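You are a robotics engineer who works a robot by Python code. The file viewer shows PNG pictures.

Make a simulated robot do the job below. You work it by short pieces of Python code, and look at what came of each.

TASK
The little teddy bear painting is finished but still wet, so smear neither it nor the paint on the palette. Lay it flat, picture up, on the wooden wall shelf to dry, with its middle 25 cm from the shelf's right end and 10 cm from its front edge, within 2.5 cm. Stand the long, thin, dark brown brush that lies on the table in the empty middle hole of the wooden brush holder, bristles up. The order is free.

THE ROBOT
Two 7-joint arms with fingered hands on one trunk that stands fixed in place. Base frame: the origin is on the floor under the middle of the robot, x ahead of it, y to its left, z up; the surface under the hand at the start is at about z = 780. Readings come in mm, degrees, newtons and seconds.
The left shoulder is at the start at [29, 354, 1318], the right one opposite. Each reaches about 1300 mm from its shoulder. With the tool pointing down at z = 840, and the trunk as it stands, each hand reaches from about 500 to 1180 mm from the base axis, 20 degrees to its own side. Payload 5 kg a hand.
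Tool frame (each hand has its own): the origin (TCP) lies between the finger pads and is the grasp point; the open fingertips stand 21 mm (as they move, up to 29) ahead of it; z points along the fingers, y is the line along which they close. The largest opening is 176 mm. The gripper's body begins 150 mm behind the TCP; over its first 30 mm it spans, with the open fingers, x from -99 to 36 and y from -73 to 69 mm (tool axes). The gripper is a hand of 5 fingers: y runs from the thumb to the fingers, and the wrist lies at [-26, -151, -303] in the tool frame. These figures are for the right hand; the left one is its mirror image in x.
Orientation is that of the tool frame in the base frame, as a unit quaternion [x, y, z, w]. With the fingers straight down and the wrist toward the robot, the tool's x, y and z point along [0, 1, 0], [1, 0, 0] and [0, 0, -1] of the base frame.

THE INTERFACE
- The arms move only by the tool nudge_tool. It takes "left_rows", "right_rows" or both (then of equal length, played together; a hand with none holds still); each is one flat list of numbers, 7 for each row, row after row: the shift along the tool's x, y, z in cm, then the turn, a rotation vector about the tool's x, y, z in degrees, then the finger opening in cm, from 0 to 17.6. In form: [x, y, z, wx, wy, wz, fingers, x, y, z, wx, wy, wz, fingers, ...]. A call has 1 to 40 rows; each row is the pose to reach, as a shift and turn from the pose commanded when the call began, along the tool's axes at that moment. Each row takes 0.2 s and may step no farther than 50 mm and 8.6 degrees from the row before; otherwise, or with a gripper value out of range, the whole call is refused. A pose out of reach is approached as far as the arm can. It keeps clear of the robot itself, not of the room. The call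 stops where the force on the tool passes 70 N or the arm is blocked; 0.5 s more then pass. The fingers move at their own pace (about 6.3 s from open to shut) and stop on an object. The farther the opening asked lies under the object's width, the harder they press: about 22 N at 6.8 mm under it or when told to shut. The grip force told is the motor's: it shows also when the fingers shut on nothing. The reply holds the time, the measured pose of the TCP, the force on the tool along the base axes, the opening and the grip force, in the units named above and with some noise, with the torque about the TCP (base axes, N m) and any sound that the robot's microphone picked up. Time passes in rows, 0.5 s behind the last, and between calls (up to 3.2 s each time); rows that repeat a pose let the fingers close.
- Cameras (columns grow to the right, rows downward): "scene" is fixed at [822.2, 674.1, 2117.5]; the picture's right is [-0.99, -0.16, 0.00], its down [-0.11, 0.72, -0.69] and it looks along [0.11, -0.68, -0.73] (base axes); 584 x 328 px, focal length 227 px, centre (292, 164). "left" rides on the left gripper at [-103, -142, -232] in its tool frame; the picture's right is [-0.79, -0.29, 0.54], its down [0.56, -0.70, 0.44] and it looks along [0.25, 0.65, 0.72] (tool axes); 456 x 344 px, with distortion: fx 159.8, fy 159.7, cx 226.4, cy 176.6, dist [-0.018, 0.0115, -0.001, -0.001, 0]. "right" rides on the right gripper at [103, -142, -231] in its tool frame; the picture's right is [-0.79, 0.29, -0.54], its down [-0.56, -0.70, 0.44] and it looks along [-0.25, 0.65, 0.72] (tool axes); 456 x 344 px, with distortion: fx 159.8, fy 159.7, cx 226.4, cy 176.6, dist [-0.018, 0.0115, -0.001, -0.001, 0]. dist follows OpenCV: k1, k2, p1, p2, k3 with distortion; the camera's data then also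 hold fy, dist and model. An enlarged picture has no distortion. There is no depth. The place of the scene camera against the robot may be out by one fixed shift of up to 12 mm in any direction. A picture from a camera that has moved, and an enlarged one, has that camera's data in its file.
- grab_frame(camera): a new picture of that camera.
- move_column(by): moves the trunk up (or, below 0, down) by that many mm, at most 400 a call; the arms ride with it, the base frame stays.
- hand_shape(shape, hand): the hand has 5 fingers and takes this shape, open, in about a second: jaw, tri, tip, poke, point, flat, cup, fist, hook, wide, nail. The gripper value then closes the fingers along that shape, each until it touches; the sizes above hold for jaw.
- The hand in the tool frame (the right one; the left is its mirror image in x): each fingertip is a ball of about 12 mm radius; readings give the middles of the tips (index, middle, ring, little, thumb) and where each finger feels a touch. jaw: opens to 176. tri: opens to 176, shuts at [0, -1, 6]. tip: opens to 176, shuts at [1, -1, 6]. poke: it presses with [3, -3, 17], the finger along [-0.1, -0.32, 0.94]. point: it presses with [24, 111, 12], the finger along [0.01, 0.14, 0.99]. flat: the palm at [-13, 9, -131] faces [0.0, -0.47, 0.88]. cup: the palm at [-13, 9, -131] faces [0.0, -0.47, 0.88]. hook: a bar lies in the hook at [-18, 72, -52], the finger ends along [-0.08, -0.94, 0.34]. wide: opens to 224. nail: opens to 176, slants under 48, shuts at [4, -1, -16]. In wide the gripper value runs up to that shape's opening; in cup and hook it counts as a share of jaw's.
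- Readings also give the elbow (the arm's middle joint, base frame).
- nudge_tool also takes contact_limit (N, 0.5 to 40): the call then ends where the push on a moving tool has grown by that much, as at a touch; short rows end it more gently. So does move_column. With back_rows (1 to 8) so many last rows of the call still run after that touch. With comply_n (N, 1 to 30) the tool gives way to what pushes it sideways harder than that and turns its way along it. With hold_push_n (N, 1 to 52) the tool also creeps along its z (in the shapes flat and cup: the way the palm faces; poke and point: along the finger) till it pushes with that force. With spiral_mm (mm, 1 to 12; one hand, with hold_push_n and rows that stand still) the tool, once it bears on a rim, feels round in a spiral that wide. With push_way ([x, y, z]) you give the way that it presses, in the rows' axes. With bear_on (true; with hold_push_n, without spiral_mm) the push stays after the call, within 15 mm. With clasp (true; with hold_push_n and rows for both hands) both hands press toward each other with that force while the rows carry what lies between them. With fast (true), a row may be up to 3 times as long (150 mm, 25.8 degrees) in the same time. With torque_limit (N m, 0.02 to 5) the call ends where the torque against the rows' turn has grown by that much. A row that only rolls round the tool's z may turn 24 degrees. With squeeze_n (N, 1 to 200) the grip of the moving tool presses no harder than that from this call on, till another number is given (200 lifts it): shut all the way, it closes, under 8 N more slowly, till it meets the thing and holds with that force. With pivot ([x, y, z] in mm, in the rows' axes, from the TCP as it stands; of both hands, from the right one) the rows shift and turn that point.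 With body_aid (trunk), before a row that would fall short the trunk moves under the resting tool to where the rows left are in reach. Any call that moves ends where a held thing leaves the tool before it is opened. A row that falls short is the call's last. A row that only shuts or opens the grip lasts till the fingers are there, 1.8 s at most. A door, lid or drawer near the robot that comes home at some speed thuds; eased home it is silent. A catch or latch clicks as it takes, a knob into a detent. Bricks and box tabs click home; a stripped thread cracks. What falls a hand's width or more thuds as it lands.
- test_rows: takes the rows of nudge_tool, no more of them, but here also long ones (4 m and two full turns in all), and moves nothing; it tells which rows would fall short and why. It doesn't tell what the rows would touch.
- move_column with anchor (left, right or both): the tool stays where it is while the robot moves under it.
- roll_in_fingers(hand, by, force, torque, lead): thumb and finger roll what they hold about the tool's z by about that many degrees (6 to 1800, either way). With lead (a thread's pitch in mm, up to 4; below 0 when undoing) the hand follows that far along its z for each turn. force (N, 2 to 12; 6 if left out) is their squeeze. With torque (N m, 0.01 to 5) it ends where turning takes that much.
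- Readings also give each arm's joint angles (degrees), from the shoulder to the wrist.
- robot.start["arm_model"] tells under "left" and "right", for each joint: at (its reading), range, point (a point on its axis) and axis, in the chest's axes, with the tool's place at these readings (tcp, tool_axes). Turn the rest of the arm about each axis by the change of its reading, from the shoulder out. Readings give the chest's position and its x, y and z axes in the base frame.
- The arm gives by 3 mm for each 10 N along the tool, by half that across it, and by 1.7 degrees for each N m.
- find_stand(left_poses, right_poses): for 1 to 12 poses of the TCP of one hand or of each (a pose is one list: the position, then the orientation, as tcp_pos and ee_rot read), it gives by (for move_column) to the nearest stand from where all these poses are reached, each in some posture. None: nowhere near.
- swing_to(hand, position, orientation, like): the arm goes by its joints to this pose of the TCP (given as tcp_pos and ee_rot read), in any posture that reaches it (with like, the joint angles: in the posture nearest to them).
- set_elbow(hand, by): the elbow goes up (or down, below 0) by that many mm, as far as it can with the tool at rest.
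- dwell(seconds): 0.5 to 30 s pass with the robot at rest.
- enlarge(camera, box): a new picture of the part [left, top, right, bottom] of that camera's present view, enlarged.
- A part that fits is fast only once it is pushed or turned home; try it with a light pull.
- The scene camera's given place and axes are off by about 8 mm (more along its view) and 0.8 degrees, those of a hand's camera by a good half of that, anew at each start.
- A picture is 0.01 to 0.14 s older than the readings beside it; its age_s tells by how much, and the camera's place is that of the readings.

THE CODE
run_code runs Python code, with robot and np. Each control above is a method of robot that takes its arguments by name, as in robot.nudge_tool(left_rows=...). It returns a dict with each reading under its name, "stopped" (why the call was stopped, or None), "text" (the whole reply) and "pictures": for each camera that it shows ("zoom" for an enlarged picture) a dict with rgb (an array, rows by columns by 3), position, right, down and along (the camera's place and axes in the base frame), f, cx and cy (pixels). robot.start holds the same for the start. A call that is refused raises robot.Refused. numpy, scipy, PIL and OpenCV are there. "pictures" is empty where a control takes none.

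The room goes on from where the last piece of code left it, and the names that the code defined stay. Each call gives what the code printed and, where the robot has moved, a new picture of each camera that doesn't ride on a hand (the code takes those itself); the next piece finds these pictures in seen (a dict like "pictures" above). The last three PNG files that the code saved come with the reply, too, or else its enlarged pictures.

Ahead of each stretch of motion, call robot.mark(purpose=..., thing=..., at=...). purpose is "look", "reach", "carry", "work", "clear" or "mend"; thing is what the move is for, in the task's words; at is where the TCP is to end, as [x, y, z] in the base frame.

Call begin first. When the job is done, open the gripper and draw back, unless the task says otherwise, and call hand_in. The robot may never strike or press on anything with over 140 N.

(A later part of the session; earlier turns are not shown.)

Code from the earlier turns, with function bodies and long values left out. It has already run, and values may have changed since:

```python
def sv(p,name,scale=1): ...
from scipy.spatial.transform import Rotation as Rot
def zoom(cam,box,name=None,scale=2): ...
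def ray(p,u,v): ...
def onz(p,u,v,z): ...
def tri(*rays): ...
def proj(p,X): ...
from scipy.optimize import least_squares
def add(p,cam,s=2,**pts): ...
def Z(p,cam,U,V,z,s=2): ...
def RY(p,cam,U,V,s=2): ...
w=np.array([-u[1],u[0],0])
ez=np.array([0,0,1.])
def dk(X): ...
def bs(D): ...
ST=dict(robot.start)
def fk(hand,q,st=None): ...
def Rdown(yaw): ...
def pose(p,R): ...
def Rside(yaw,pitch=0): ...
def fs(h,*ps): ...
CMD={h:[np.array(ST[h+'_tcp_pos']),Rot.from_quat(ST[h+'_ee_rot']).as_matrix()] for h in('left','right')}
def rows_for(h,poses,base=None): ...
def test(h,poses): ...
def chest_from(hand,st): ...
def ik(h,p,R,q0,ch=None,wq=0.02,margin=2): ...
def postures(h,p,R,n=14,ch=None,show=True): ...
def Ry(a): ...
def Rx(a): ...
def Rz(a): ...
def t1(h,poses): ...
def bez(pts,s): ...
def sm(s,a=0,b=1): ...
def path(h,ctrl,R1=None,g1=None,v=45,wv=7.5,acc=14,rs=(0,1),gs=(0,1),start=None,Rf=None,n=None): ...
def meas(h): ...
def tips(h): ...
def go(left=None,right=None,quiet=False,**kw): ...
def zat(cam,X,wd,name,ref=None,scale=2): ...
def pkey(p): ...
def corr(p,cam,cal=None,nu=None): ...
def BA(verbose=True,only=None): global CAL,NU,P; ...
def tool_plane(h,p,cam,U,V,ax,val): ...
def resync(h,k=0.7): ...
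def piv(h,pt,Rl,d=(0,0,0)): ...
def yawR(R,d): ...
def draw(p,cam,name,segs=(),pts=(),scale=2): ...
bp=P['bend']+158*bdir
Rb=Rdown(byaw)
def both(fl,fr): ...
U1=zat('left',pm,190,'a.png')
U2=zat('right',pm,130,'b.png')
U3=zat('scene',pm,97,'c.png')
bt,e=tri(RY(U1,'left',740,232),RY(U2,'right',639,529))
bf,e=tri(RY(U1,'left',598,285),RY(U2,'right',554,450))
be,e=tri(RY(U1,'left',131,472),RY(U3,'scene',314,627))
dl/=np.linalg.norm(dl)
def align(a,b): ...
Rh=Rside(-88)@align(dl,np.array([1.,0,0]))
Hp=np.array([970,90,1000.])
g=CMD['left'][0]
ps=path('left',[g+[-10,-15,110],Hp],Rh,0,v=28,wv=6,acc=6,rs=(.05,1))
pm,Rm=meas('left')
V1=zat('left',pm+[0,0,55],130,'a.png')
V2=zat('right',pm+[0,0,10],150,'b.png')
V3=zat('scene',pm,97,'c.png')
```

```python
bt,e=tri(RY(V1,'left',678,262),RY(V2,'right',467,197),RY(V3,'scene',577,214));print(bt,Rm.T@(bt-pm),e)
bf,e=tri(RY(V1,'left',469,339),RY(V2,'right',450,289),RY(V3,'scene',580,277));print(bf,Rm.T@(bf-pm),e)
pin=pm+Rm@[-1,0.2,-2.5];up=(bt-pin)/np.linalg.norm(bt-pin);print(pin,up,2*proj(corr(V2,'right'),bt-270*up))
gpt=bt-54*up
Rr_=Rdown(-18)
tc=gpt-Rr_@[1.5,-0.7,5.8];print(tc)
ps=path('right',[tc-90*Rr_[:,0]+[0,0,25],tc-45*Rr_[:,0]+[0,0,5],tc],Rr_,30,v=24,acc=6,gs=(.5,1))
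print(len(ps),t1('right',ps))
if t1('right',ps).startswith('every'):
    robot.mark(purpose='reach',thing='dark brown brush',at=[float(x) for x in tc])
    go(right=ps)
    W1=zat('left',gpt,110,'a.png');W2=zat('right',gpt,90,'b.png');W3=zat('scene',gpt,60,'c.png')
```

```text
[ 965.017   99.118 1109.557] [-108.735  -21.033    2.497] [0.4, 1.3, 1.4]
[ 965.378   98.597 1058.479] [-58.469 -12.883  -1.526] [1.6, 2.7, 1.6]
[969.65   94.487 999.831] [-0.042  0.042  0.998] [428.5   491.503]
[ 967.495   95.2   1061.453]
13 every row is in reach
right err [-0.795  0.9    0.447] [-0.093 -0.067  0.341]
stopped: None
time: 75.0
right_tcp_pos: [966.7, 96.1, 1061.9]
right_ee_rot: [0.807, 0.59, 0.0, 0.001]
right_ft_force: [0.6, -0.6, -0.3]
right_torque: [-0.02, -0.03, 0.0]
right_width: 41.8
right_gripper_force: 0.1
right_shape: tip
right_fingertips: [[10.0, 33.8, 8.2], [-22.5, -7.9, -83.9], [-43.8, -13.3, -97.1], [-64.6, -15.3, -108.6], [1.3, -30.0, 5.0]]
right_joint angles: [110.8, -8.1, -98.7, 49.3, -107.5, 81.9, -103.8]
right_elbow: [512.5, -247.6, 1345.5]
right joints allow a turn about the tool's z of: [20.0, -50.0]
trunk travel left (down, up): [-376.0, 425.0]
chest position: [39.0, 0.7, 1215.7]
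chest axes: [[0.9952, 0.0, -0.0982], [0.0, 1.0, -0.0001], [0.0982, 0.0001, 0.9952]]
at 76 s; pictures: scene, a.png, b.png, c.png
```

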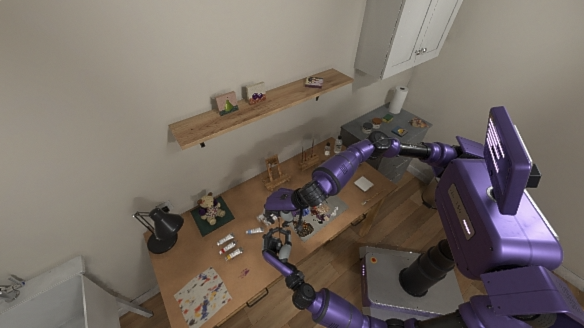

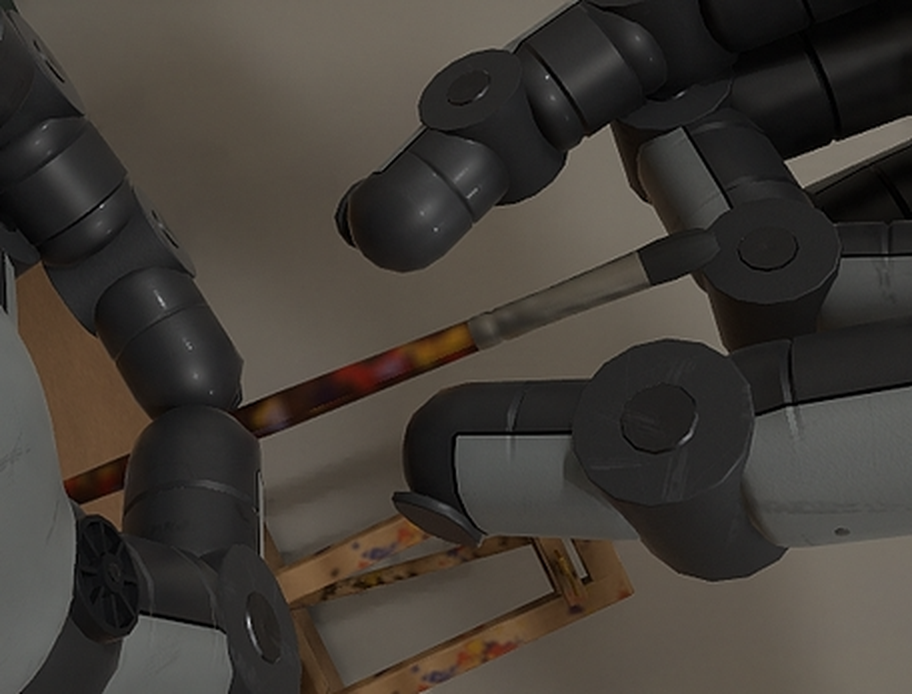

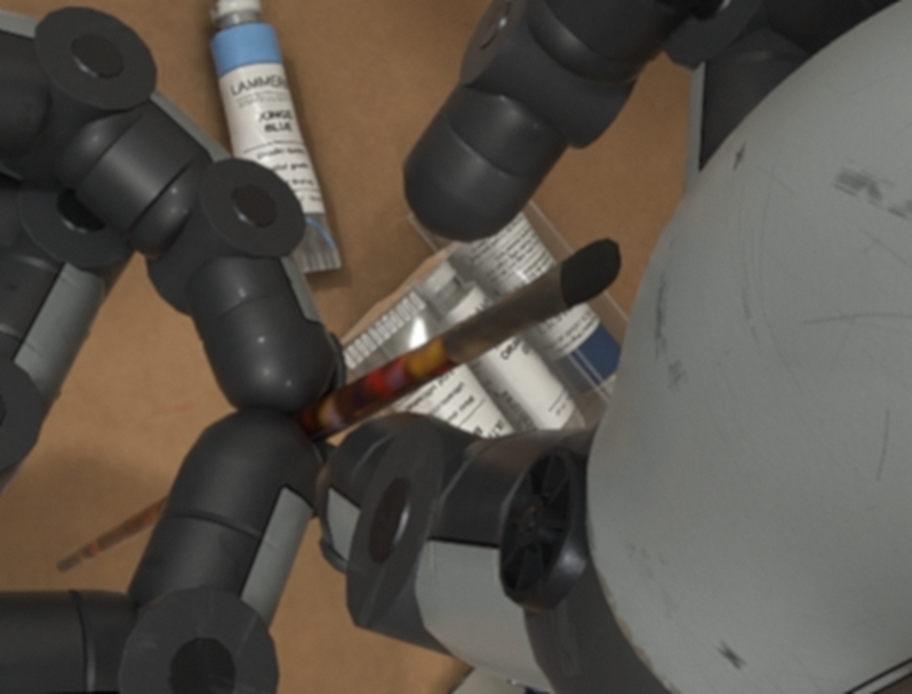

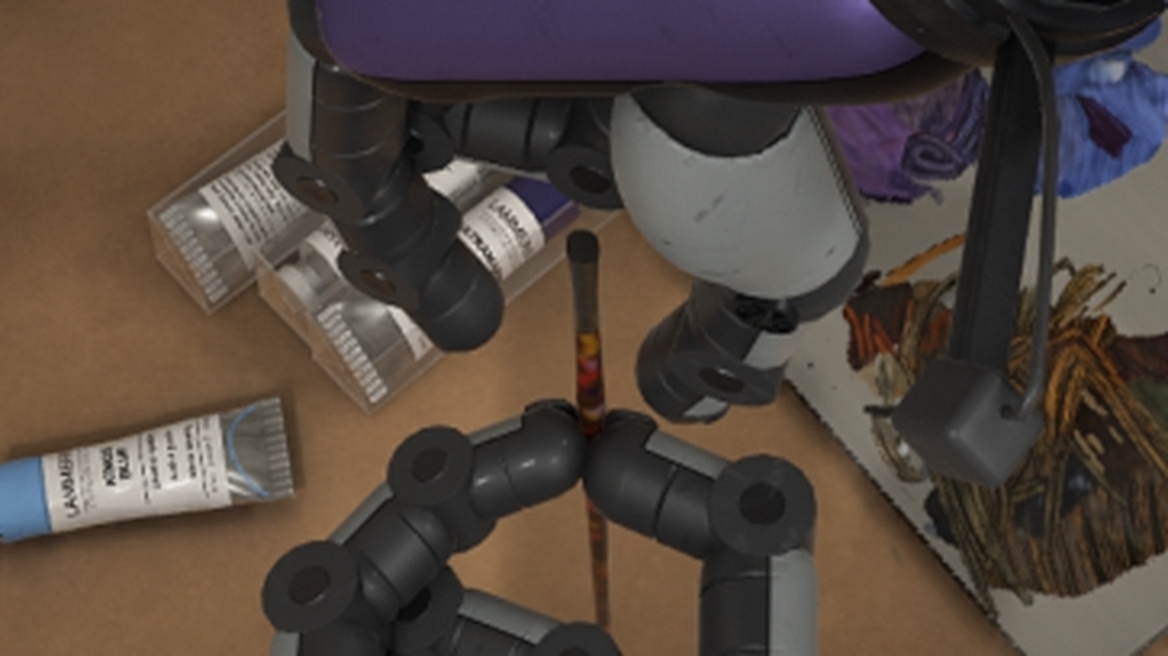

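```python
pr0,Rr0=meas('right')
def tt(*rs):
    X,e=tri(*rs);print(np.round(X,1),'tool',np.round(Rr0.T@(X-pr0),1),e);return X
ix=tt(RY(W1,'left',405,218),RY(W2,'right',464,185),RY(W3,'scene',461,309))
th=tt(RY(W1,'left',466,446),RY(W2,'right',388,485),RY(W3,'scene',684,374))
bt=tt(RY(W1,'left',719,243),RY(W2,'right',617,254),RY(W3,'scene',582,230))
bf=tt(RY(W1,'left',472,335),RY(W2,'right',448,352),RY(W3,'scene',587,332))
print(ST['left_tcp_pos'],ST['left_touch'],ST['left_ft_force'])
X1=zat('left',pr0+Rr0@[0,30,-60],130,'a.png');X2=zat('right',pr0+Rr0@[0,40,-60],110,'b.png')
```

```text
[1001.6   94.8 1053.3] tool [ 9.3 33.7  8.7] [0.3, 0.9, 0.6]
[ 940.8  106.2 1054.9] tool [  1.8 -27.8   7. ] [0.2, 1.2, 1.3]
[ 965.6   99.4 1110.4] tool [  2.8  -2.  -48.5] [0.6, 0.9, 0.9]
[ 965.6  100.1 1060.5] tool [ 3.5 -2.3  1.4] [0.4, 1.2, 1.1]
[968.3, 92.5, 999.5] [[-1.3, 2.0, -6.2], None, None, None, [-0.1, -2.4, -4.7]] [0.3, 0.5, 0.0]
at 78 s; pictures: a.png, b.png
```

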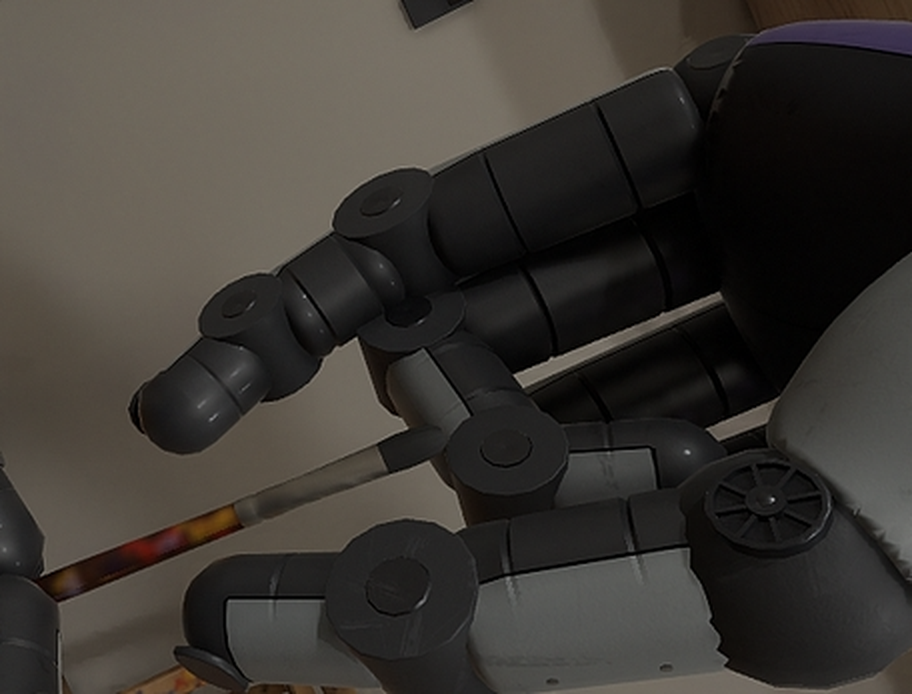

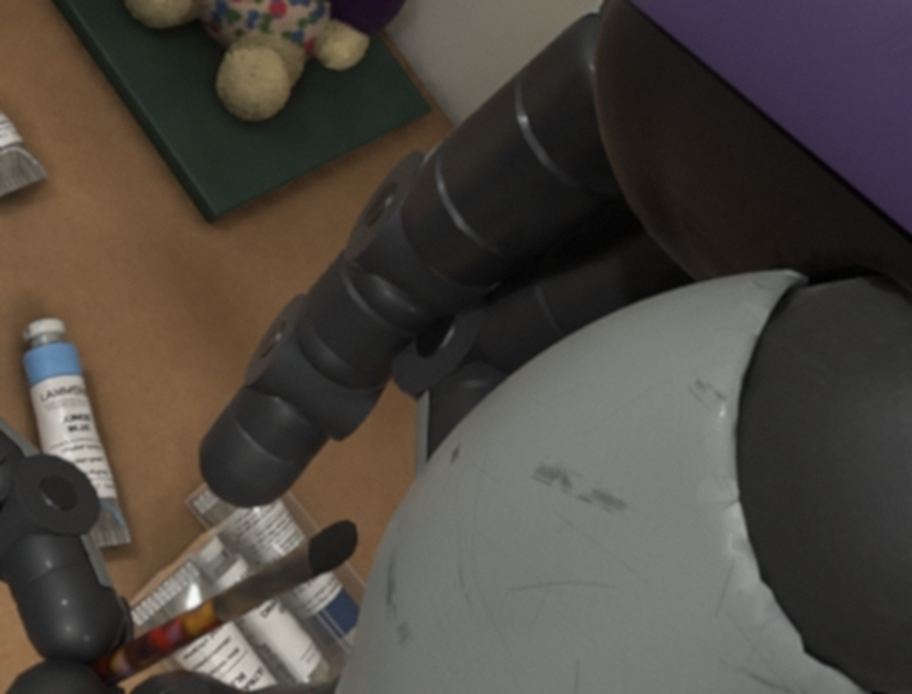

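```python
resync('right',.5)
p,R=CMD['right'];q=p+R@[0,-2.5,0]
go(right=[((p+q)/2,R,30),(q,R,22),(q,R,14)],squeeze_n=8)
pr0,Rr0=meas('right')
W1=zat('left',gpt,110,'a.png');W2=zat('right',gpt,90,'b.png');W3=zat('scene',gpt,60,'c.png')
```

```text
right err [-0.518  2.484  0.026] [ 0.181 -0.151  0.263]
stopped: None
time: 85.8
right_tcp_pos: [964.2, 98.9, 1061.7]
right_ee_rot: [0.807, 0.591, 0.002, 0.0]
right_ft_force: [0.2, 0.1, -0.1]
right_torque: [0.02, 0.01, -0.01]
right_width: 18.7
right_gripper_force: 7.9
right_shape: tip
right_fingertips: [[4.2, 15.1, 4.3], [-16.6, -3.8, -102.5], [-43.1, -8.1, -115.0], [-65.6, -9.4, -124.0], [1.0, -12.0, 2.5]]
right_joint angles: [110.0, -7.6, -96.8, 50.2, -109.5, 82.8, -103.5]
right_elbow: [514.3, -252.0, 1342.5]
right joints allow a turn about the tool's z of: [20.0, -50.0]
trunk travel left (down, up): [-376.0, 425.0]
chest position: [37.7, -0.1, 1216.7]
chest axes: [[0.9952, 0.0, -0.0977], [0.0, 1.0, -0.0001], [0.0977, 0.0001, 0.9952]]
at 86 s; pictures: scene, a.png, b.png, c.png
```

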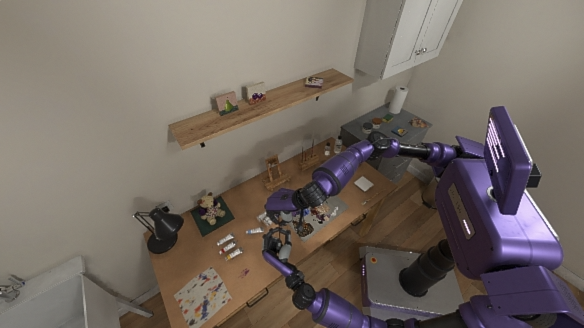

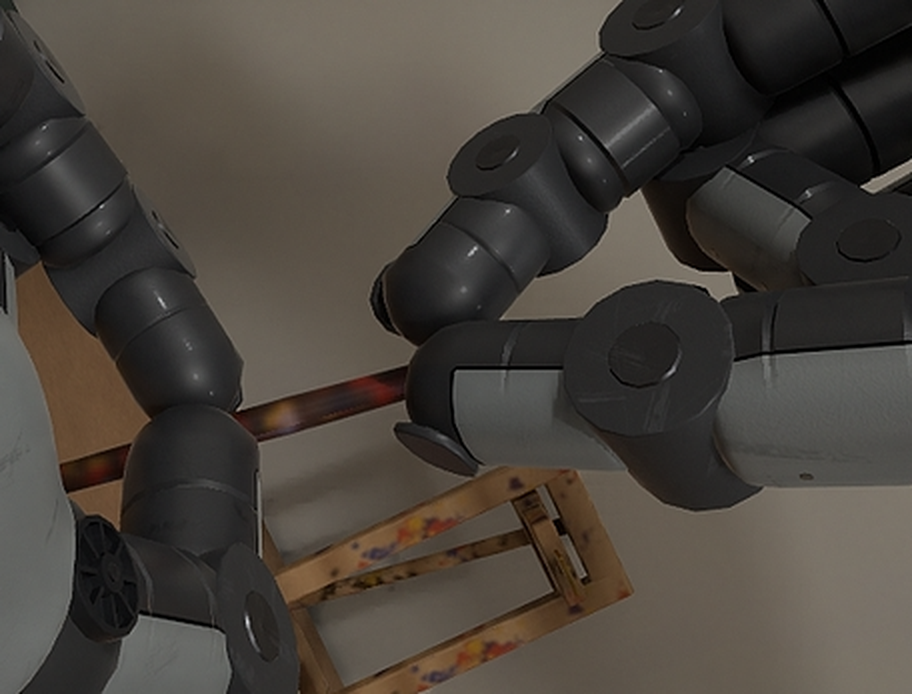

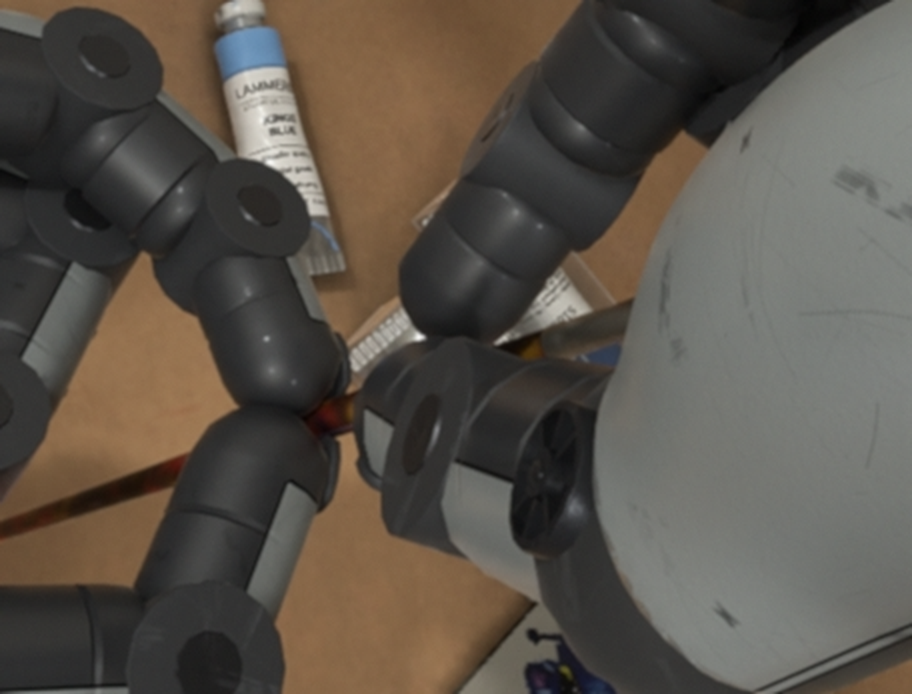

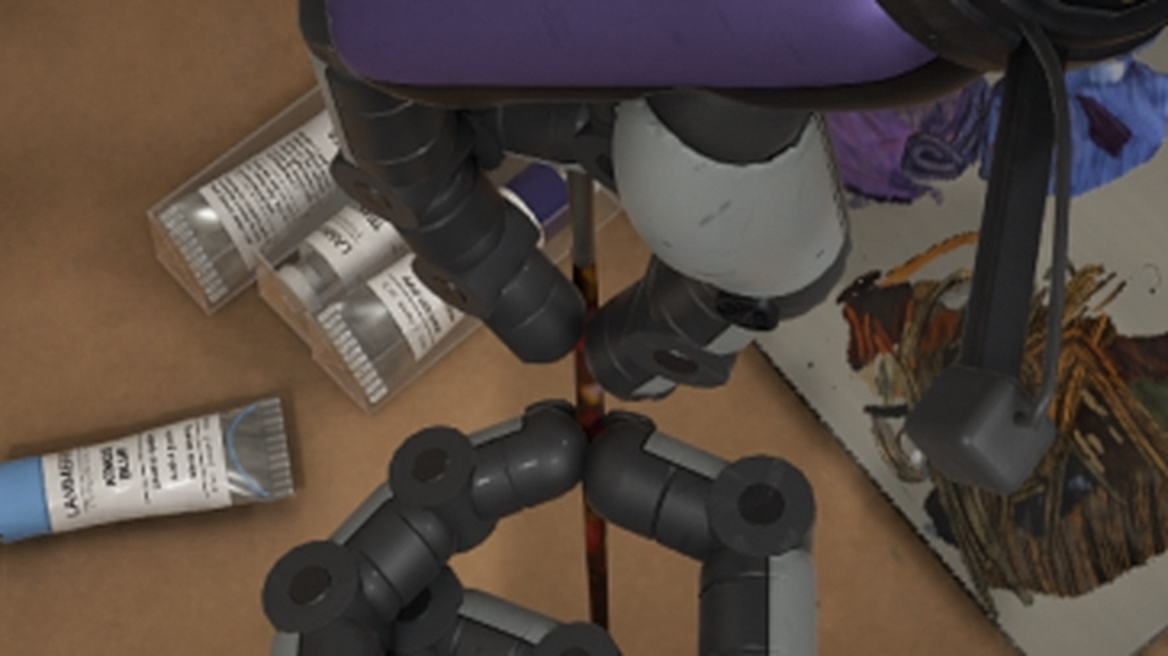

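```python
print(ST['left_tcp_pos'],ST['left_touch'],ST['left_fingertips'],ST.get('right_touch'))
bf=tt(RY(W2,'right',540,343),RY(W3,'scene',585,264))
pm,Rm=meas('left');pin=pm+Rm@[-1,0.2,-3];up=(bf-pin)/np.linalg.norm(bf-pin);print(pin,up,np.linalg.norm(bf-pin))
Y1=zat('left',pin,260,'a.png');Y2=zat('right',pin,200,'b.png');Y3=zat('scene',pin,80,'c.png')
```

```text
[968.2, 92.4, 999.6] [[-0.3, 2.2, -6.6], None, None, None, [0.6, -1.9, -6.8]] [[-4.8, 10.3, -14.9], [14.5, -4.9, -100.7], [44.5, -8.9, -112.1], [64.6, -10.7, -120.2], [-1.3, -12.4, -17.0]] [[14.4, 51.2, 7.1], [-15.7, 50.5, 7.1], None, None, [1.2, -52.1, 5.9]]
[ 971.9   77.7 1055.1] tool [-17.9  13.8   6.6] [0.2, 0.2]
[ 968.423   95.485 1000.287] [ 0.061 -0.308  0.949] 57.69667793631892
at 86 s; pictures: a.png, b.png, c.png
```

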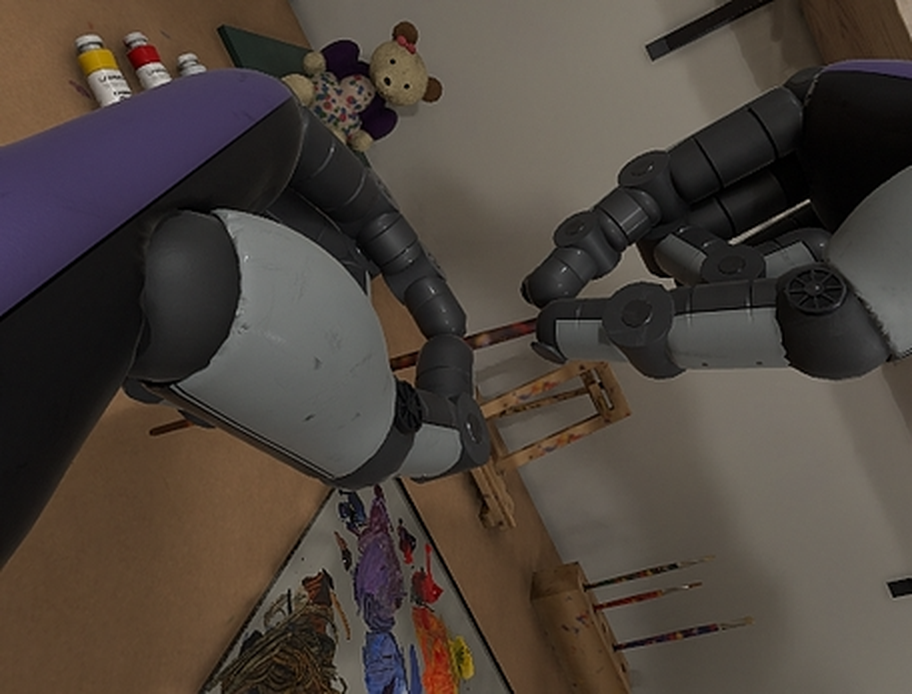

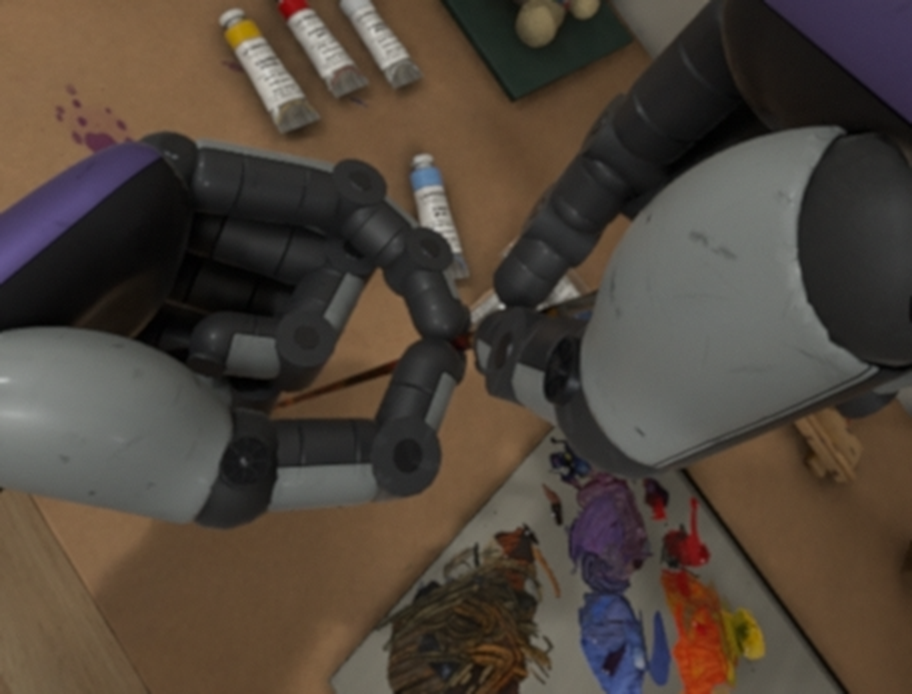

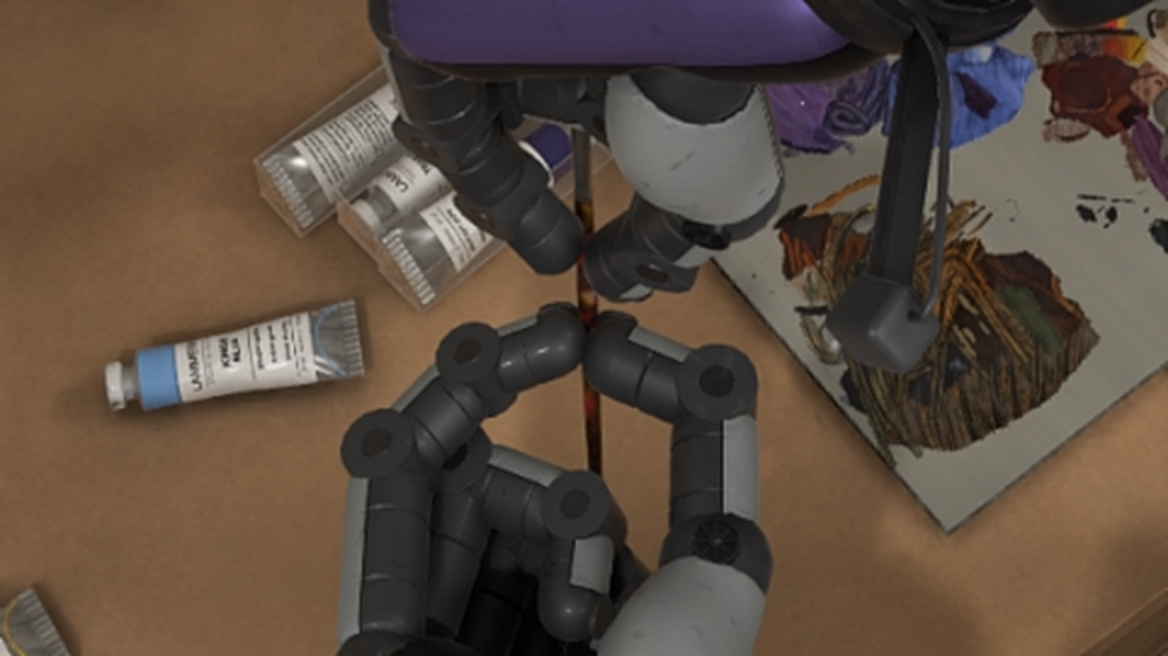

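```python
_go=go
def go(*a,**k):
    for key in ('left_touch','right_touch'): ST.pop(key,None)
    return _go(*a,**k)
be=tt(RY(Y1,'left',150,433),RY(Y2,'right',276,406));print(np.linalg.norm(be-pin))
up=(bf-be)/np.linalg.norm(bf-be);print(up)
dl=Rm.T@(-up);print(dl)
resync('left',.6);resync('right',.6)
Rh2=Rside(-36)@align(dl,np.array([1.,0,0]))
Rr2=Rdown(-30)
Hp2=np.array([955,70,1000.])
pL=path('left',[Hp2],Rh2,0,v=20,wv=5,acc=5)
pR0,RR0=CMD['right']
pRe=np.array([Hp2[0]-2,Hp2[1],1142.])
pR=path('right',[pR0+[0,0,75],pRe],Rr2,24,v=14,wv=4,acc=6,rs=(.4,1),gs=(.15,.16))
pL=[(*CMD['left'],0)]*4+pL
pR=pR+[pR[-1]]*(len(pL)-len(pR))
print(len(pL),len(pR),[round(p[2]) for p,_,_ in pR],[g for _,_,g in pR])
tx=robot.test_rows(left_rows=rows_for('left',pL+[pL[-1]]),right_rows=rows_for('right',pR+[(pRe-[0,0,82],Rr2,24)]))['text'];print(tx)
print('left wrist',dk(Hp2+Rh2@[26,-151,-303]),'palm edge',dk(Hp2+Rh2@[101,-70,-200]),'cam',dk(Hp2+Rh2@[-103,-142,-232]))
```

```text
[969.3 127.9 823.3] tool [ 28.4  -4.5 238.5] [0.2, 0.2]
179.95253642376844
[ 0.011 -0.212  0.977]
[ 0.944  0.142 -0.298]
19 19 [1065, 1075, 1087, 1100, 1112, 1124, 1132, 1137, 1141, 1142, 1142, 1142, 1142, 1142, 1142, 1142, 1142, 1142, 1142] [14.0, 14.0, 24.0, 24.0, 24.0, 24.0, 24.0, 24.0, 24.0, 24.0, 24.0, 24.0, 24.0, 24.0, 24.0, 24.0, 24.0, 24.0, 24.0]
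every row is in reach
left fingertips at the last pose, as now bent (base frame): [[949.0, 88.0, 999.0], [875.0, 116.0, 956.0], [868.0, 111.0, 926.0], [863.0, 108.0, 904.0], [933.0, 69.0, 997.0]]
right fingertips at the last pose, as now bent (base frame): [[968.0, 65.0, 1056.0], [941.0, 56.0, 1163.0], [924.0, 36.0, 1175.0], [912.0, 16.0, 1184.0], [943.0, 76.0, 1057.0]]
left wrist [-523.653  367.949  906.561] palm edge [-614.013  477.352  854.976] cam [-556.777  392.455 1048.213]
at 86 s; pictures: scene
```

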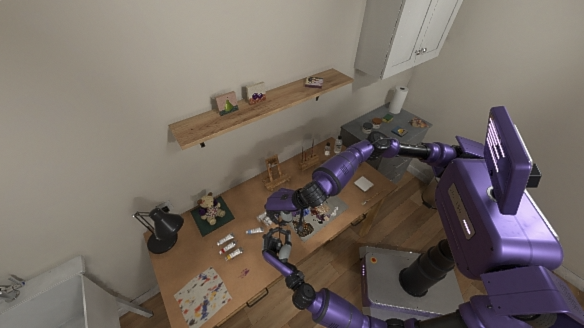

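```python
SS={'end':0,'fer':220.4,'tip':269.8}
def fitbrush(obs,e0,d0,extra=None):
    rs=[(k,RY(p,c,U,V)) for k,p,c,U,V in obs]
    def f(x):
        e=x[:3];d=x[3:]/np.linalg.norm(x[3:]);r=[np.linalg.norm(x[3:])-1]
        for k,(o,v) in rs:
            if k in SS: r+=list(np.cross(e+SS[k]*d-o,v))
            else:
                n=np.cross(d,v);r.append((e-o)@n/np.linalg.norm(n))
        if extra is not None: r+=list(np.cross(extra-e,d))
        return r
    s=least_squares(f,np.r_[e0,d0]);e=s.x[:3];d=s.x[3:]/np.linalg.norm(s.x[3:])
    print('end',np.round(e,1),'up',d,'res',np.round(s.fun[1:],1));return e,d
be,up=fitbrush([('end',Y1,'left',150,433),('l',Y2,'right',285,404),('l',W2,'right',5,528),('fer',W2,'right',540,343),('fer',W3,'scene',585,264),('l',W3,'scene',598,615),('l',W3,'scene',581,175),('l',W1,'left',400,383),('l',W1,'left',65,477)],pin-160*ez,ez,pin)
print((pin-be)@up)
dl=Rm.T@(-up);print(dl)
Rh2=Rside(-36)@align(dl,np.array([1.,0,0]))
Hp2=np.array([955,70,1005.]);pRe=np.array([Hp2[0]-2,Hp2[1],1147.])
pL=[(*CMD['left'],0)]*4+path('left',[Hp2],Rh2,0,v=20,wv=5,acc=5)
pR=path('right',[pR0+[0,0,80],pRe],Rr2,24,v=14,wv=4,acc=6,rs=(.4,1),gs=(.15,.16))
pR=pR+[pR[-1]]*(len(pL)-len(pR))
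tx=robot.test_rows(left_rows=rows_for('left',pL+[pL[-1]]),right_rows=rows_for('right',pR+[(pRe-[0,0,85],Rr2,24)]))['text'];print(tx)
print('left wrist',dk(Hp2+Rh2@[26,-151,-303]),'palm edge',dk(Hp2+Rh2@[101,-70,-200]))
ch=chest_from('left',ST);q,e=ik('left',Hp2,Rh2,ST['left_joint angles'],ch);print(q,e,[dk(p) for p in fk('left',q,ch)[2][3:6]])
```

```text
end [958.8 143.6 845.3] up [ 0.06  -0.297  0.953] res [ 0.1  0.2 -0.1  0.6  0.   0.1  0.   0.  -0.4  0.  -0.1 -1.1  0.2  0.
 -0.   0.3  0.  -0. ]
162.5483089071738
[ 0.919  0.093 -0.383]
every row is in reach
left fingertips at the last pose, as now bent (base frame): [[949.0, 88.0, 1003.0], [880.0, 114.0, 953.0], [875.0, 108.0, 922.0], [873.0, 105.0, 900.0], [933.0, 69.0, 1000.0]]
right fingertips at the last pose, as now bent (base frame): [[968.0, 65.0, 1058.0], [941.0, 56.0, 1165.0], [924.0, 36.0, 1177.0], [912.0, 16.0, 1186.0], [943.0, 76.0, 1059.0]]
left wrist [-526.924  379.61   879.015] palm edge [-621.533  491.31   842.04 ]
[ 18.488 -21.     -8.14   92.058  86.922  10.593  -0.686] 0.03785613654118461 [array([-259.844,   18.365,  771.716]), array([-343.421,  144.827,  783.465]), array([-527.263,  379.982,  878.777])]
at 86 s; pictures: scene
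```

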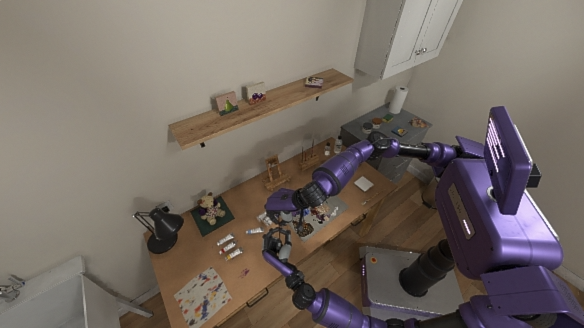

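```python
Hp2=np.array([955,70,1012.]);pRe=np.array([Hp2[0]-2,Hp2[1],1153.])
pL=[(*CMD['left'],0)]*4+path('left',[Hp2],Rh2,0,v=20,wv=5,acc=5)
pR=path('right',[pR0+[0,0,85],pRe],Rr2,22,v=14,wv=4,acc=6,rs=(.4,1),gs=(.15,.16))
pR=pR+[pR[-1]]*(len(pL)-len(pR))
tx=robot.test_rows(left_rows=rows_for('left',pL),right_rows=rows_for('right',pR))['text'];print(tx)
if tx.startswith('every'):
    robot.mark(purpose='mend',thing='dark brown brush',at=[float(x) for x in pRe])
    go(left=pL,right=pR)
    pm,Rm=meas('left');pin=pm+Rm@[-1,0.2,-3];pr0,Rr0=meas('right')
    W1=zat('left',pin+[0,0,80],150,'a.png');W2=zat('right',pin+[0,0,50],120,'b.png');W3=zat('scene',pin+[0,0,40],70,'c.png')
```

```text
every row is in reach
left fingertips at the last pose, as now bent (base frame): [[949.0, 87.0, 1010.0], [879.0, 114.0, 960.0], [875.0, 108.0, 929.0], [873.0, 105.0, 907.0], [933.0, 69.0, 1007.0]]
right fingertips at the last pose, as now bent (base frame): [[968.0, 65.0, 1149.0], [941.0, 56.0, 1256.0], [924.0, 36.0, 1268.0], [912.0, 16.0, 1277.0], [943.0, 76.0, 1150.0]]
left err [-0.5  1.  -0.3] [-0.189  0.226 -0.329]
right err [ 0.5 -1.5  0.1] [-0.355 -0.073  0.158]
stopped: None
time: 91.8
left_tcp_pos: [954.5, 71.0, 1011.7]
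left_ee_rot: [0.139, 0.538, -0.292, 0.778]
left_ft_force: [0.3, -0.3, 0.2]
left_torque: [-0.02, -0.03, 0.04]
left_width: 0.0
left_gripper_force: 5.2
left_shape: nail
left_fingertips: [[-4.8, 10.3, -14.9], [14.5, -4.9, -100.7], [44.5, -8.9, -112.1], [64.6, -10.7, -120.2], [-1.3, -12.4, -17.0]]
left_touch: [[-0.1, 2.9, -6.1], -, -, -, [1.2, -1.8, -6.4]]
left_joint angles: [44.2, 18.2, -60.1, 93.0, 120.0, 60.0, 17.6]
left_elbow: [362.4, 481.2, 854.2]
right_tcp_pos: [953.5, 68.5, 1153.1]
right_ee_rot: [0.865, 0.501, -0.001, 0.003]
right_ft_force: [-0.1, -0.2, -0.7]
right_torque: [-0.02, -0.04, -0.01]
right_width: 23.4
right_gripper_force: 0.0
right_shape: tip
right_fingertips: [[10.6, 21.2, 6.9], [-24.1, -5.9, -82.5], [-45.1, -11.8, -95.8], [-64.0, -13.8, -107.5], [0.7, -24.8, 5.9]]
right_joint angles: [115.7, -10.8, -95.8, 42.7, -106.6, 92.8, -99.9]
right_elbow: [496.2, -225.4, 1385.9]
left joints allow a turn about the tool's z of: [360.0, -40.0]
right joints allow a turn about the tool's z of: [10.0, -70.0]
trunk travel left (down, up): [-376.0, 425.0]
chest position: [37.5, -0.1, 1216.9]
chest axes: [[0.9952, 0.0, -0.0975], [0.0, 1.0, 0.0], [0.0975, 0.0, 0.9952]]
at 92 s; pictures: scene, a.png, b.png, c.png
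```

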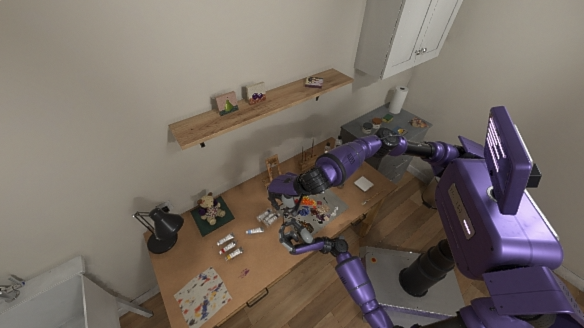

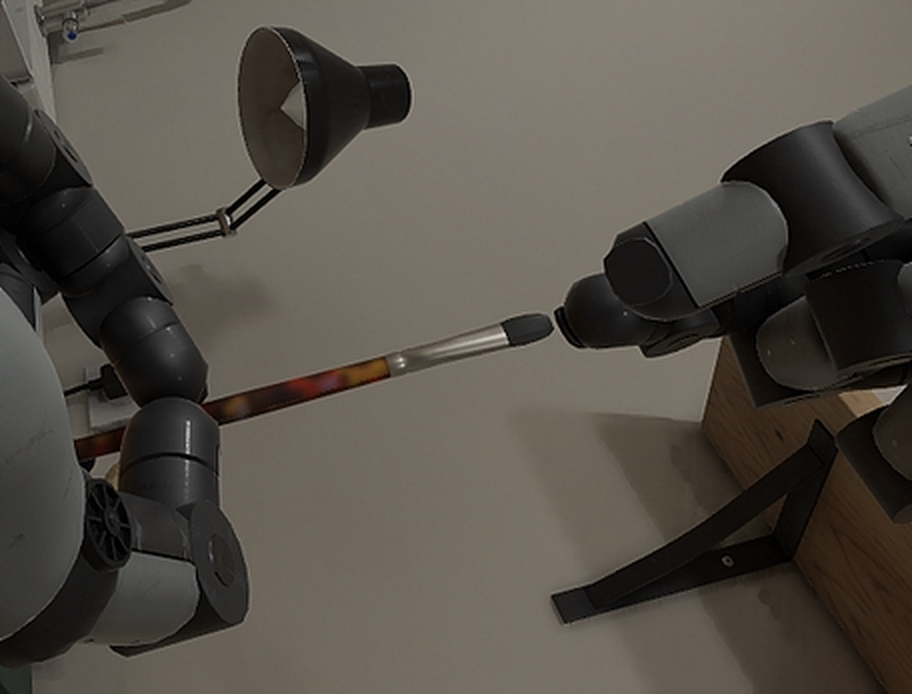

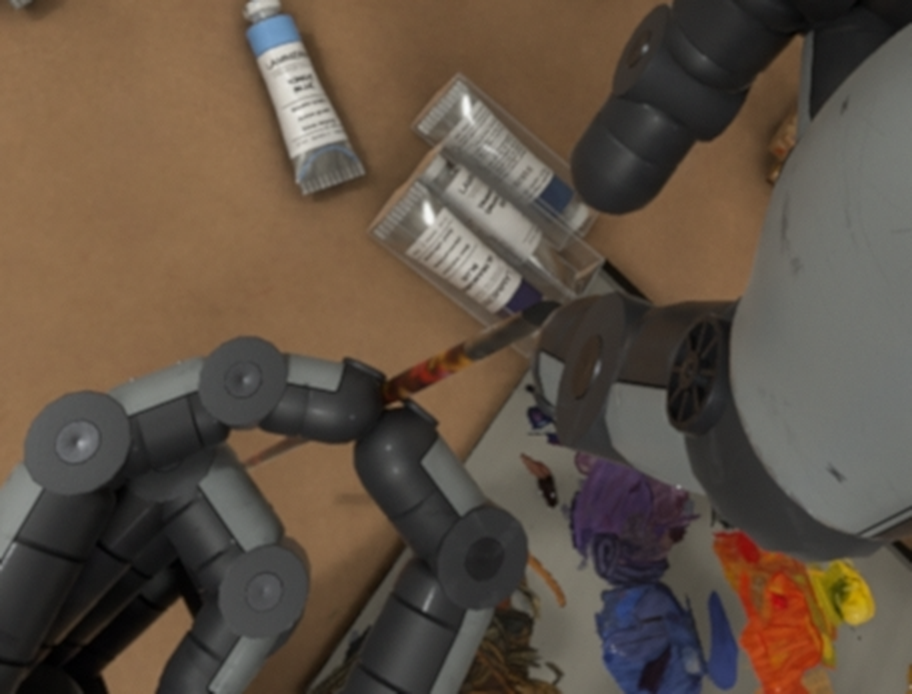

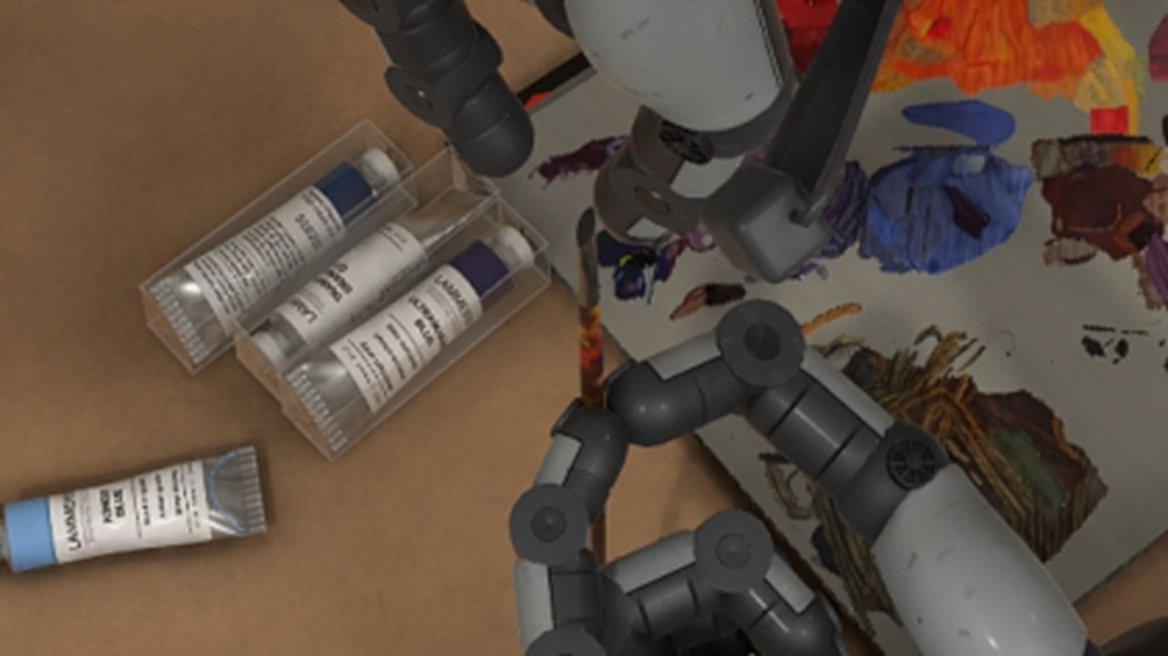

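```python
be,up=fitbrush([('tip',W1,'left',553,324),('fer',W1,'left',387,366),('l',W1,'left',85,449),('fer',W2,'right',466,352),('l',W2,'right',255,461),('l',W2,'right',540,313),('tip',W3,'scene',588,208),('fer',W3,'scene',590,307),('l',W3,'scene',599,550)],pin-160*ez,ez)
print('pinch in left tool',Rm.T@(be+up*((pm-be)@up)-pm),(pm-be)@up)
def Rup(yaw):
    z=np.array([np.cos(np.radians(yaw)),np.sin(np.radians(yaw)),0]);return np.array([ez,np.cross(z,ez),z]).T
XD=align(np.array([.975,-.15,.15]),np.array([1.,0,0]))
XU=align(np.array([.975,-.15,-.15]),np.array([1.,0,0]))
gpt=be+230*up;hole=P['h3']
ch=chest_from('right',ST)
def follow(h,poses,q=None,ch=ch):
    q=np.array(q if q is not None else ST[h+'_joint angles']);out=[]
    for p,R,_ in poses:
        q,e=ik(h,np.array(p),R,q,ch);out.append((q,e))
    return out
for nm,Rf_,ths,thh in (('down',lambda t:Rside(t)@XD,(-15,5,25),-58),('up',lambda t:Rup(t)@XU,(60,80,100),-55)):
    for th in ths:
        Ra=Rf_(th);Rb_=Rf_(thh)
        print(nm,th,round(np.degrees(Rot.from_matrix(Ra@CMD['right'][1].T).magnitude())),t1('right',[(gpt-70*Ra[:,2]+[0,0,20],Ra,20),(gpt,Ra,20),(bs([-260,880,1110]),Rb_,0),(hole+[0,0,250],Rb_,0),(hole+[0,0,165],Rb_,0)]))
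    print('handover');postures('right',gpt,Rf_(ths[1]),ch=ch);print('holder');postures('right',hole+[0,0,170],Rf_(thh),ch=ch)
```

```text
end [949.5  75.2 850.7] up [-0.001 -0.011  1.   ] res [ 0.2 -0.6 -0.8 -0.  -0.5 -0.2  1.   1.9  0.8  0.   0.6 -0.3 -1.6 -0.4
  0.   1.8 -0.2  0.3 -0.9]
pinch in left tool [-2.061 -1.287 -5.238] 161.00391247138518
down -15 120 right hand would fall short: row 2, 3, 4, 5 (row 2: the arm would meet the robot's body; short by 73.0 mm and 2.0 degrees; another posture of the arm reaches the last pose; with body_aid the robot looks for a place from which the rows are in reach)
down 5 133 right hand would fall short: row 1, 2, 3, 4, 5 (row 1: joint 3, 5 at its end (1 is at the shoulder); short by 19.0 mm and 32.0 degrees; another posture of the arm reaches the last pose; with body_aid the robot looks for a place from which the rows are in reach)
down 25 148 right hand would fall short: row 1, 2, 3, 4, 5 (row 1: joint 3, 5 at its end (1 is at the shoulder); short by 32.0 mm and 59.0 degrees; another posture of the arm reaches the last pose; with body_aid the robot looks for a place from which the rows are in reach)
handover
   42 [ 84.  27. -86. 102.  -6. -33.   8.] [ 513. -545. 1128.]
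   42 [ 94.  26. -99. 102. -13. -35.  25.] [ 522. -542. 1202.]
   30 [ 48.   7. -38. 102.  23. -41. -65.] [ 416. -397.  869.]
   30 [ 109.   22. -117.  102.  -21.  -39.   50.] [ 525. -509. 1312.]
   30 [ 47.   7. -37. 102.  23. -41. -67.] [ 413. -390.  865.]
holder
   25 [ 28.  38. -19. 119. -21. -64. -23.] [ 243. -650.  857.]
   25 [ 31.  43. -24. 119. -21. -66. -17.] [ 248. -682.  889.]
   25 [ 33.  46. -29. 119. -20. -67. -13.] [ 252. -704.  915.]
   25 [ 38.  52. -37. 119. -19. -70.  -6.] [ 260. -732.  957.]
   25 [ 77.  63. -87. 119. -14. -77.  19.] [ 304. -784. 1138.]
   25 [ 82.  63. -92. 119. -13. -77.  22.] [ 308. -784. 1154.]
   25 [  90.   63. -102.  119.  -12.  -78.   26.] [ 316. -782. 1183.]
   5 [ 24.  19.  -4. 119. 159.  56. 135.] [ 239. -517.  779.]
   2 [  31.  -21.   25.  119.   -7.  -45. -101.] [ 289. -191.  804.]
up 60 82 right hand would fall short: row 1, 2, 3 (row 1: joint 5 at its end (1 is at the shoulder); short by 4.0 mm and 5.0 degrees; another posture of the arm reaches the last pose; with body_aid the robot looks for a place from which the rows are in reach)
up 80 82 right hand would fall short: row 3 (row 3: joint 5 at its end (1 is at the shoulder); short by 456.0 mm and 126.0 degrees; another posture of the arm reaches the last pose; with body_aid the robot looks for a place from which the rows are in reach)
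up 100 86 every row is in reach
handover
   51 [ 70.  28. -64.  93.  38. -29. 121.] [ 476. -559. 1032.]
   45 [ 60.  22. -49.  93.  42. -36. 105.] [ 457. -517.  960.]
   44 [ 74.  29. -70.  93.  36. -27. 128.] [ 482. -570. 1059.]
   24 [  48.    7.  -26.   93. -140.   50.  -98.] [ 418. -398.  871.]
   18 [ 86.  32. -87.  93.  22. -21. 154.] [ 497. -585. 1146.]
   18 [ 104.   29. -113.   93.  -12.  -19. -154.] [ 510. -565. 1270.]
   17 [  77.   30.  -74.   93. -147.   25.  -47.] [ 486. -576. 1080.]
   17 [ 104.   29. -112.   93.  -11.  -19. -155.] [ 509. -566. 1268.]
   2 [ 107.   27. -117.   93.  162.   20.   35.] [ 510. -556. 1292.]
holder
   14 [  46.   -7.   -2.   79.  -87. -101.  153.] [ 410. -292.  866.]
   7 [ 47. -16.  10.  79.  82.  91. -26.] [ 404. -223.  879.]
   7 [ 47. -16.  10.  79. -98. -91. 154.] [ 404. -221.  880.]
   5 [ 48.   1. -13.  79. 104. 110. -25.] [ 418. -358.  869.]
   4 [  48.  -19.   13.   79. -101.  -88.  154.] [ 403. -204.  887.]
   2 [ 115.   16. -145.   79.   75. -111. -126.] [ 528. -472. 1346.]
   2 [ 113.   18. -142.   79. -108.  113.   54.] [ 527. -484. 1336.]
   2 [ 113.   18. -142.   79.   72. -113. -126.] [ 527. -484. 1336.]
   2 [ 48. -21.  17.  79.  76.  86. -25.] [ 403. -186.  895.]
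at 92 s; pictures: scene
```

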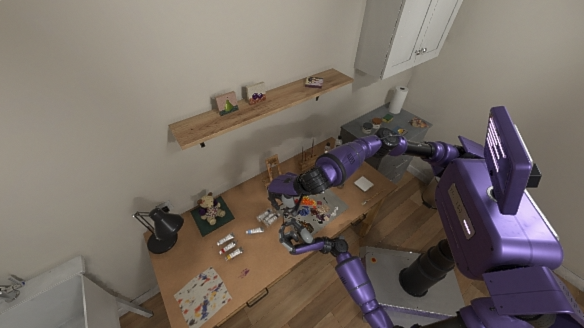

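```python
q0=np.array(ST['right_joint angles'])
HP=np.array([[0,100,5],[0,-100,5],[0,0,5],[20,100,-50],[103,-142,-231],[-95,0,-150],[30,60,-110],[-26,-151,-303]],float)
def segd(X,a,b):
    t=np.clip((X-a)@(b-a)/((b-a)@(b-a)),0,1);return np.linalg.norm(X-(a+np.outer(t,b-a)),axis=1)
for th in (0,15):
  Ra=Rside(th)@XD
  for seed in ([84,27,-86,102,-6,-33,8],[60,20,-55,102,10,-35,-35]):
    pre=gpt-70*Ra[:,2]+[0,0,20]
    q1,e=ik('right',pre,Ra,seed,ch);print(th,np.round(q1),e)
    a=fk('right',q0,ch)[0]
    for s in np.linspace(0,1,11):
        p,R,pts=fk('right',q0+(q1-q0)*s,ch);X=HP@R.T+p
        print('  ',round(s,1),np.round(p),'dev',round(segd(p[None],a,pre)[0]),'brush',round(segd(X,be,be+270*up).min()),'maxw',round((X@w).max()),'minz',round(X[:,2].min()))
```

```text
0 [ 86.  26. -86. 113.  -3. -49.   7.] 0.0025802395813143814
   0.0 [ 954.   68. 1153.] dev 0 brush 28 maxw 720 minz 1148
   0.1 [ 935.  172. 1106.] dev 107 brush 95 maxw 638 minz 1081
   0.2 [ 894.  265. 1098.] dev 194 brush 95 maxw 551 minz 1049
   0.3 [ 849.  333. 1125.] dev 264 brush 159 maxw 501 minz 1054
   0.4 [ 816.  368. 1176.] dev 310 brush 205 maxw 508 minz 1090
   0.5 [ 807.  368. 1231.] dev 328 brush 211 maxw 546 minz 1129
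   0.6 [ 820.  337. 1271.] dev 315 brush 161 maxw 573 minz 1158
   0.7 [ 849.  285. 1281.] dev 270 brush 145 maxw 580 minz 1164
   0.8 [ 877.  219. 1255.] dev 195 brush 186 maxw 565 minz 1116
   0.9 [ 892.  146. 1195.] dev 101 brush 91 maxw 610 minz 1061
   1.0 [ 880.   72. 1111.] dev 0 brush 64 maxw 642 minz 1024
0 [ 58.  17. -55. 113.   5. -50. -32.] 0.0026367665208577367
   0.0 [ 954.   68. 1153.] dev 0 brush 28 maxw 720 minz 1148
   0.1 [ 905.  204. 1081.] dev 138 brush 95 maxw 592 minz 1049
   0.2 [ 832.  321. 1075.] dev 257 brush 137 maxw 483 minz 1018
   0.3 [ 765.  400. 1126.] dev 348 brush 234 maxw 467 minz 1052
   0.4 [ 731.  429. 1209.] dev 399 brush 248 maxw 461 minz 1129
   0.5 [ 738.  410. 1291.] dev 409 brush 226 maxw 493 minz 1182
   0.6 [ 778.  356. 1343.] dev 380 brush 171 maxw 529 minz 1214
   0.7 [ 834.  281. 1347.] dev 311 brush 147 maxw 547 minz 1183
   0.8 [ 881.  203. 1300.] dev 212 brush 185 maxw 558 minz 1116
   0.9 [ 900.  132. 1216.] dev 102 brush 108 maxw 621 minz 1061
   1.0 [ 880.   72. 1111.] dev 0 brush 64 maxw 642 minz 1024
15 [ 88.  35. -88. 111.  -2. -23.   8.] 0.00199600862529621
   0.0 [ 954.   68. 1153.] dev 0 brush 28 maxw 720 minz 1148
   0.1 [ 938.  145. 1106.] dev 88 brush 75 maxw 661 minz 1080
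   0.2 [ 906.  214. 1091.] dev 159 brush 90 maxw 597 minz 1040
   0.3 [ 871.  266. 1104.] dev 211 brush 99 maxw 551 minz 1031
   0.4 [ 845.  294. 1138.] dev 243 brush 121 maxw 566 minz 1048
   0.5 [ 834.  296. 1178.] dev 254 brush 143 maxw 609 minz 1078
   0.6 [ 840.  274. 1211.] dev 240 brush 156 maxw 641 minz 1098
   0.7 [ 857.  233. 1225.] dev 203 brush 157 maxw 654 minz 1119
   0.8 [ 877.  178. 1213.] dev 146 brush 145 maxw 645 minz 1114
   0.9 [ 889.  117. 1173.] dev 75 brush 81 maxw 638 minz 1060
   1.0 [ 883.   54. 1111.] dev 0 brush 64 maxw 671 minz 1024
15 [ 67.  30. -62. 111.  27. -28. -37.] 0.005419434008281101
   0.0 [ 954.   68. 1153.] dev 0 brush 28 maxw 720 minz 1148
   0.1 [ 907.  176. 1087.] dev 123 brush 82 maxw 614 minz 1053
   0.2 [ 842.  270. 1080.] dev 222 brush 109 maxw 524 minz 1019
   0.3 [ 787.  332. 1124.] dev 294 brush 181 maxw 527 minz 1044
   0.4 [ 761.  354. 1196.] dev 335 brush 228 maxw 538 minz 1108
   0.5 [ 769.  338. 1268.] dev 342 brush 195 maxw 573 minz 1162
   0.6 [ 806.  291. 1314.] dev 312 brush 151 maxw 613 minz 1193
   0.7 [ 854.  228. 1319.] dev 250 brush 142 maxw 634 minz 1183
   0.8 [ 894.  162. 1280.] dev 168 brush 181 maxw 632 minz 1116
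   0.9 [ 907.  102. 1206.] dev 78 brush 99 maxw 659 minz 1061
   1.0 [ 883.   54. 1111.] dev 0 brush 64 maxw 671 minz 1024
at 92 s; pictures: none, as the robot has not moved
```

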